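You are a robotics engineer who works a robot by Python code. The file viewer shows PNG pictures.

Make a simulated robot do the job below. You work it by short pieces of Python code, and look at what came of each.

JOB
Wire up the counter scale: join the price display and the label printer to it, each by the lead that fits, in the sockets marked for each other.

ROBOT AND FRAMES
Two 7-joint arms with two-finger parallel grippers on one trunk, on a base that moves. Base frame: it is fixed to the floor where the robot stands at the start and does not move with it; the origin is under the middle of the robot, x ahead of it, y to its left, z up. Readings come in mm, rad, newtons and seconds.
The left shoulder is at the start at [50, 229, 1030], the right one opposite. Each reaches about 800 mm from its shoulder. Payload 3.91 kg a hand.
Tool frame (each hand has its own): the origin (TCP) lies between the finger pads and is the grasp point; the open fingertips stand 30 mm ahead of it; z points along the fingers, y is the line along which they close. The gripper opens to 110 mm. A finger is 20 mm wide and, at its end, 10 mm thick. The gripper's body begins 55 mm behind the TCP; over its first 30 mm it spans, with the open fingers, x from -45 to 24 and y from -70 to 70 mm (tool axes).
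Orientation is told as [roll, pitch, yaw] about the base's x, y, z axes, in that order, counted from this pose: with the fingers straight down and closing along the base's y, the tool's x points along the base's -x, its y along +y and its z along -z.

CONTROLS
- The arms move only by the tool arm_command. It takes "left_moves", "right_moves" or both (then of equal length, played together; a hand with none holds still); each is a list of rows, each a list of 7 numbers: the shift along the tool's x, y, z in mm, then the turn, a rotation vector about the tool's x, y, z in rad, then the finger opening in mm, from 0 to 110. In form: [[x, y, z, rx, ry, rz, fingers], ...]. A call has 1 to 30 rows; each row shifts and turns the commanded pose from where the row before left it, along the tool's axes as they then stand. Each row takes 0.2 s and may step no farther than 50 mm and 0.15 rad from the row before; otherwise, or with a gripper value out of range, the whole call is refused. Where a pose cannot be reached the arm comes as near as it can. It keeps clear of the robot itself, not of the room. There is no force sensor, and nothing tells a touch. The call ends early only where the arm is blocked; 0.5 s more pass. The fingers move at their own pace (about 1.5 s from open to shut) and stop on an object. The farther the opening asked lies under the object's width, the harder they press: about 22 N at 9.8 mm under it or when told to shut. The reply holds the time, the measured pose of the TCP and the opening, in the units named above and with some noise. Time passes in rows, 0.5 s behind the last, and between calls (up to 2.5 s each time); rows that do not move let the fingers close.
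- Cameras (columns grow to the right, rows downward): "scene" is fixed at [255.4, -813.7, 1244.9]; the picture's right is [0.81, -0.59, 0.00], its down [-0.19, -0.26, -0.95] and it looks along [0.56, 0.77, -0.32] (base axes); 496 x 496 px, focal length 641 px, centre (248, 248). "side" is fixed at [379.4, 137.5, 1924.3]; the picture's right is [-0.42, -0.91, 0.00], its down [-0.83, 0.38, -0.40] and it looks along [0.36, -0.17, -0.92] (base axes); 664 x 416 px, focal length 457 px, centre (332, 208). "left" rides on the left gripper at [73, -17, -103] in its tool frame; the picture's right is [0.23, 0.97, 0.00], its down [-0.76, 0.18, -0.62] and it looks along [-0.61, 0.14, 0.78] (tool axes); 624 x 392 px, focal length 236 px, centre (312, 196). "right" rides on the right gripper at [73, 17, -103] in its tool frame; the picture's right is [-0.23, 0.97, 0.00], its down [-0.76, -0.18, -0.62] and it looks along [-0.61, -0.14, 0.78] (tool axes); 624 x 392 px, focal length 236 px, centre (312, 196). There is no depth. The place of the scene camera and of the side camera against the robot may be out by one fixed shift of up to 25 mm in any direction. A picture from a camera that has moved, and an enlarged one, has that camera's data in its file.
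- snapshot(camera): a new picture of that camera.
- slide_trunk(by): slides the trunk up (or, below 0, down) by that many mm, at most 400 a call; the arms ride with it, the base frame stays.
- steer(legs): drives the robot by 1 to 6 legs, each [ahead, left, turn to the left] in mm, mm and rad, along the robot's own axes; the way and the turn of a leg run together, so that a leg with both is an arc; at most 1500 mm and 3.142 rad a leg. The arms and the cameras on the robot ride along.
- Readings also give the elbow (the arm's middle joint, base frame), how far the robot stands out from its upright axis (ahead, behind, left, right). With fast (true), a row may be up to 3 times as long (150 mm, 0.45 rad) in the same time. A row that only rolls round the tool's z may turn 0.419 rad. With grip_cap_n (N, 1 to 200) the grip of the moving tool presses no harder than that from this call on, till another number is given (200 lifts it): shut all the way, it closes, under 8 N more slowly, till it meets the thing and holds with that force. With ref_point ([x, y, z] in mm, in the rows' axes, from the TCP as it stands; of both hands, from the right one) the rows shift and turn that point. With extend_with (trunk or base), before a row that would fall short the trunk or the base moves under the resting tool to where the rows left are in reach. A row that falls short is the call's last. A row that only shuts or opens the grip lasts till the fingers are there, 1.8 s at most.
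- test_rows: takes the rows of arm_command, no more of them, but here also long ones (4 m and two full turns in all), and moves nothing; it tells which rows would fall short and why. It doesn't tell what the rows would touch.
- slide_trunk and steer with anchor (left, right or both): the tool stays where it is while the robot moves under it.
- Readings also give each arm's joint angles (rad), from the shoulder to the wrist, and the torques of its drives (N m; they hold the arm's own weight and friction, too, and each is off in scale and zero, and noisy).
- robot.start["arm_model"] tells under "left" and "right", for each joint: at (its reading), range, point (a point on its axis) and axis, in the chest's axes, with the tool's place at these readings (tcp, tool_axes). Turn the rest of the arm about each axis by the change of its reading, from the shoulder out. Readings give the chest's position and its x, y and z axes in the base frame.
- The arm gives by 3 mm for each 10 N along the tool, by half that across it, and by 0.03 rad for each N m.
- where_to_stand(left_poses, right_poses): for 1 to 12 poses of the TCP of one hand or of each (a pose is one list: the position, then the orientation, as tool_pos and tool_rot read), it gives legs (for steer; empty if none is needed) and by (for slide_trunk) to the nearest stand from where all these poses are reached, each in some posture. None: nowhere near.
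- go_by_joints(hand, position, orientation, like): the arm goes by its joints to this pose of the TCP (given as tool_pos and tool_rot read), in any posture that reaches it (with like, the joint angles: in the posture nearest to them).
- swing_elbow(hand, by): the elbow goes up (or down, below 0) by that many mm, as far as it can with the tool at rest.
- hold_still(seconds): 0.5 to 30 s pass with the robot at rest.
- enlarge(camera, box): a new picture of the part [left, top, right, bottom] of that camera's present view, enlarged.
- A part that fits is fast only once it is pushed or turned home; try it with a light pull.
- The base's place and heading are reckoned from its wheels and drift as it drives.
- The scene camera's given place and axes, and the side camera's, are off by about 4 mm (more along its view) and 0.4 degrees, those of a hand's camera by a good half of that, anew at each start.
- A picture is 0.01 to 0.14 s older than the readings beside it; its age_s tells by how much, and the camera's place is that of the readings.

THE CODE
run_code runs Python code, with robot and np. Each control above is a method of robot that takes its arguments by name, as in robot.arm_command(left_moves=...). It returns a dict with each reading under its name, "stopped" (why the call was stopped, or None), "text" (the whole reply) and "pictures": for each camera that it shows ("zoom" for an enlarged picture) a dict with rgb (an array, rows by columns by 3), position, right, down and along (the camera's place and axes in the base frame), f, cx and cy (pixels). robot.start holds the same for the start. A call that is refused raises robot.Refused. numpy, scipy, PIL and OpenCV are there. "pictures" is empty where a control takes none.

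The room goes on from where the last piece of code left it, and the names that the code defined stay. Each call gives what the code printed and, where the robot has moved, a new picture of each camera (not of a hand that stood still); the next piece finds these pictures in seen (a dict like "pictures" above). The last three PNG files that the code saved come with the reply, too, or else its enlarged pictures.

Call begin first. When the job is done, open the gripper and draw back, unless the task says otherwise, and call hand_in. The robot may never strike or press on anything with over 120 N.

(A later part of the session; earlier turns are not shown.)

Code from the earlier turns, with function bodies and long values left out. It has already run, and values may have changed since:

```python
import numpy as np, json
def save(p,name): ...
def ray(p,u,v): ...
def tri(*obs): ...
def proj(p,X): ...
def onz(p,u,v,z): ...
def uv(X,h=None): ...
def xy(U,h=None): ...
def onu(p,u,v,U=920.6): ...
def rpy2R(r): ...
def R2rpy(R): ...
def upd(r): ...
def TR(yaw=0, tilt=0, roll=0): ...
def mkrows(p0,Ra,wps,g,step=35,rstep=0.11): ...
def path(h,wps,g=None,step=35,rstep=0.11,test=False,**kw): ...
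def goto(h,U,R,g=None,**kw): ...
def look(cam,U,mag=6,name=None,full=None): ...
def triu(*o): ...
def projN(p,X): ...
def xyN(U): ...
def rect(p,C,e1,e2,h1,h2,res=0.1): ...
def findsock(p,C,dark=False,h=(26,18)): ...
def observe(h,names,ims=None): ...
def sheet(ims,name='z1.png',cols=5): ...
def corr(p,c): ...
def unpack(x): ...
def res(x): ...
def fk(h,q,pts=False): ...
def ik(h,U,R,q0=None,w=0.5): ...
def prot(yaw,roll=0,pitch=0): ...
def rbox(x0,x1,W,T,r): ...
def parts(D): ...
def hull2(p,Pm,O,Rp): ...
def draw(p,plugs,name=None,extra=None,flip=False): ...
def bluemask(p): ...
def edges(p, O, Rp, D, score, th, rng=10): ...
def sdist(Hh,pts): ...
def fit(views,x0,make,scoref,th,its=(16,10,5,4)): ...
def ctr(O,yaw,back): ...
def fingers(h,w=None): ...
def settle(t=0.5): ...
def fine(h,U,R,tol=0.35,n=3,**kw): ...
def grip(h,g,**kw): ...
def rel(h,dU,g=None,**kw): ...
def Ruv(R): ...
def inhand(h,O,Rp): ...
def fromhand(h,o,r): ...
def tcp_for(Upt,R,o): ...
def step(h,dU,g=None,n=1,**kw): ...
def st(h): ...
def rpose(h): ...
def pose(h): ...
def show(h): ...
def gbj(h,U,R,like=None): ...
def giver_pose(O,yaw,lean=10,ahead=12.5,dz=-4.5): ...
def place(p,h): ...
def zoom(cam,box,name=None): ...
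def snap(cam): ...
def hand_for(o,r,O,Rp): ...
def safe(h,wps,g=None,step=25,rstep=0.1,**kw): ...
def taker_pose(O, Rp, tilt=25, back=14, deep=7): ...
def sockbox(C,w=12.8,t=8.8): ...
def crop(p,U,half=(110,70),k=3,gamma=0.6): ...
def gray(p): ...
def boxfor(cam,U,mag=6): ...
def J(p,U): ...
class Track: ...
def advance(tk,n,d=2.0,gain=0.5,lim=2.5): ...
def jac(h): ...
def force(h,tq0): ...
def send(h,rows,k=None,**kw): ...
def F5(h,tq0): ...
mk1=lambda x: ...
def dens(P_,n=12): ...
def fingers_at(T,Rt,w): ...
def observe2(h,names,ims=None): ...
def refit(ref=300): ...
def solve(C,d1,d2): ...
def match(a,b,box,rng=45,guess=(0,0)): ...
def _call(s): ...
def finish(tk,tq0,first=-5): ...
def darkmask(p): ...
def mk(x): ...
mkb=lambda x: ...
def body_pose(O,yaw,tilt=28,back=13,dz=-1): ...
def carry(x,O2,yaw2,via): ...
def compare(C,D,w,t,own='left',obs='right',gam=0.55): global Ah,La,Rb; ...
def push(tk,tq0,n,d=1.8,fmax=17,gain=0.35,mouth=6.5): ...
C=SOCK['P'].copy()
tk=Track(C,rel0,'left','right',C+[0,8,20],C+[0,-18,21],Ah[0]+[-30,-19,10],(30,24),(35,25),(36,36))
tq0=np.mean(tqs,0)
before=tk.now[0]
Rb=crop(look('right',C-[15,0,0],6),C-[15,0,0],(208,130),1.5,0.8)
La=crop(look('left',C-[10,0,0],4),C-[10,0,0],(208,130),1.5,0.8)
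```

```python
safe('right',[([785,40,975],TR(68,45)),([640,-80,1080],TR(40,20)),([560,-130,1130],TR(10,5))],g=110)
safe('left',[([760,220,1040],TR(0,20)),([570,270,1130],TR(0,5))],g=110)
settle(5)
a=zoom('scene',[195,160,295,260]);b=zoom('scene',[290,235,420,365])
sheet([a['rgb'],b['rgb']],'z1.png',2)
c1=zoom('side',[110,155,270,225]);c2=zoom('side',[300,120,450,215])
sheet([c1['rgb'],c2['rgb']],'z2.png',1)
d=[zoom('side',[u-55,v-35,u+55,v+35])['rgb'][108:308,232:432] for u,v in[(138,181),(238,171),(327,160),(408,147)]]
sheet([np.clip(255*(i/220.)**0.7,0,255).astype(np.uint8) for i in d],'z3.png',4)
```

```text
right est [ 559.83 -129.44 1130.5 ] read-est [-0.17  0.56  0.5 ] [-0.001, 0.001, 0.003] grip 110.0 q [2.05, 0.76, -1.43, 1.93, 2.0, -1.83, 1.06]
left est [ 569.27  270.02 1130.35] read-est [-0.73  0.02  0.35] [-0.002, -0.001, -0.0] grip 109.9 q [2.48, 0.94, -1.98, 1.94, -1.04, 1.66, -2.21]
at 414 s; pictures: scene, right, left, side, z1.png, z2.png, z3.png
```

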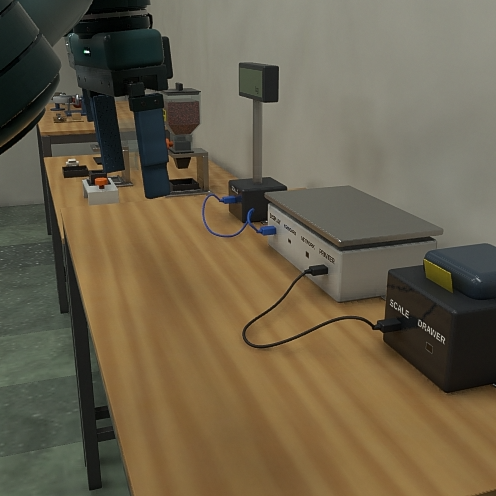

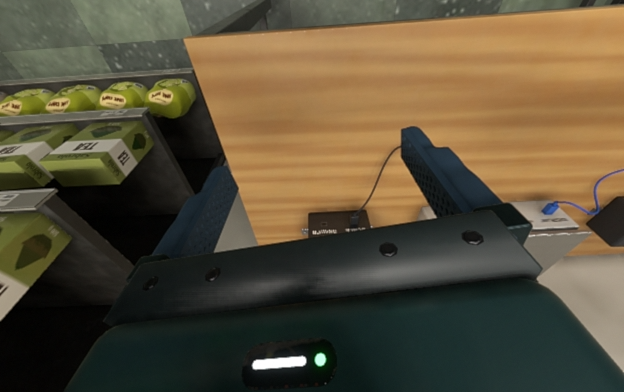

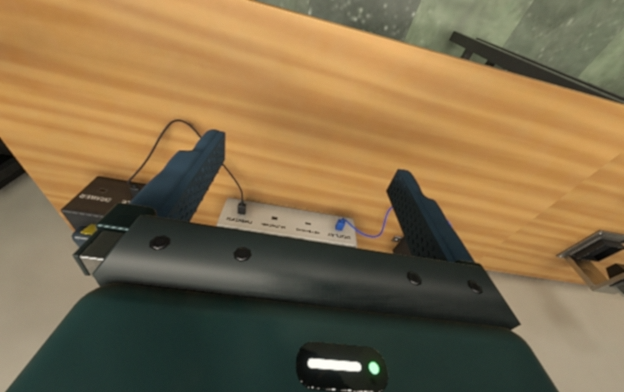

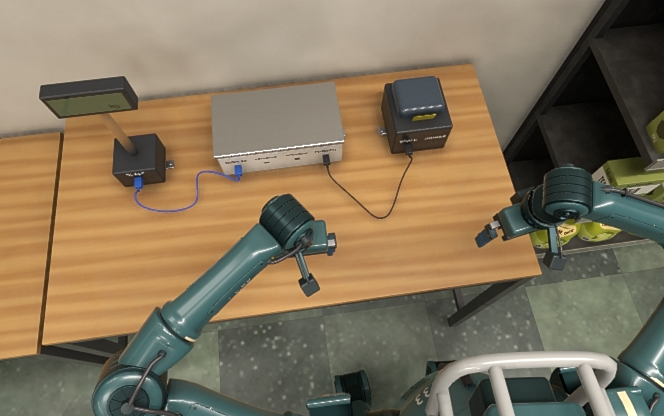

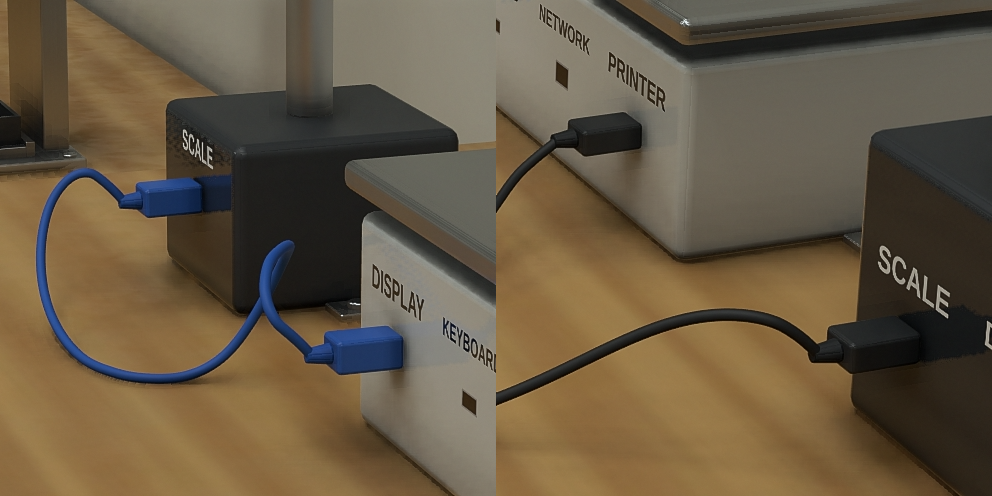

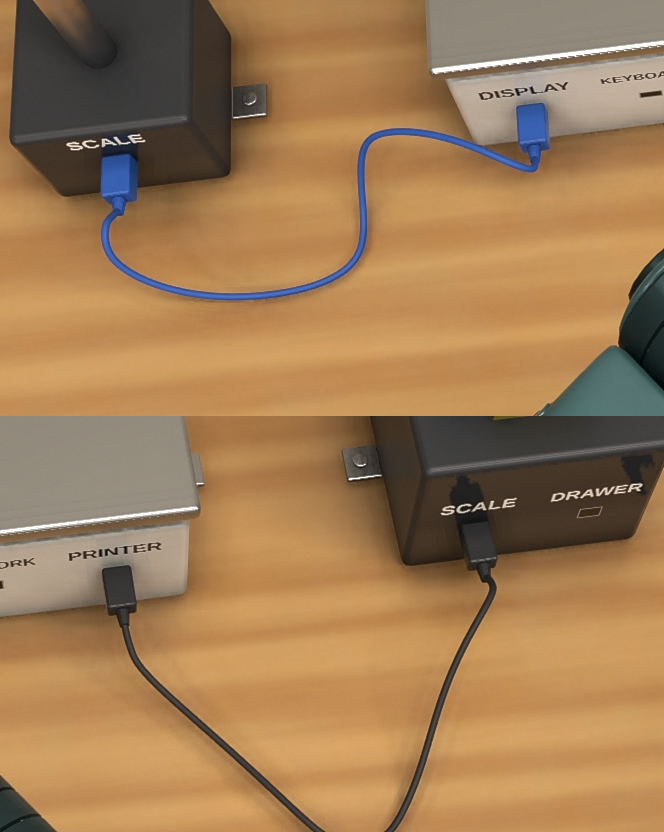

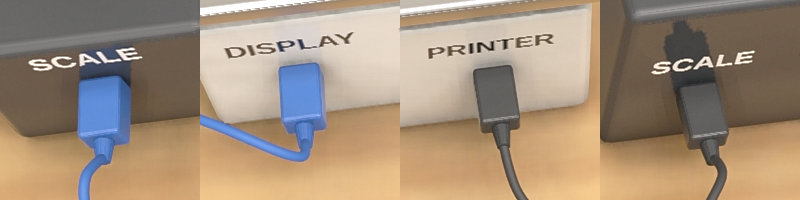

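Request:
hand_in()

```text
Handed in.
```

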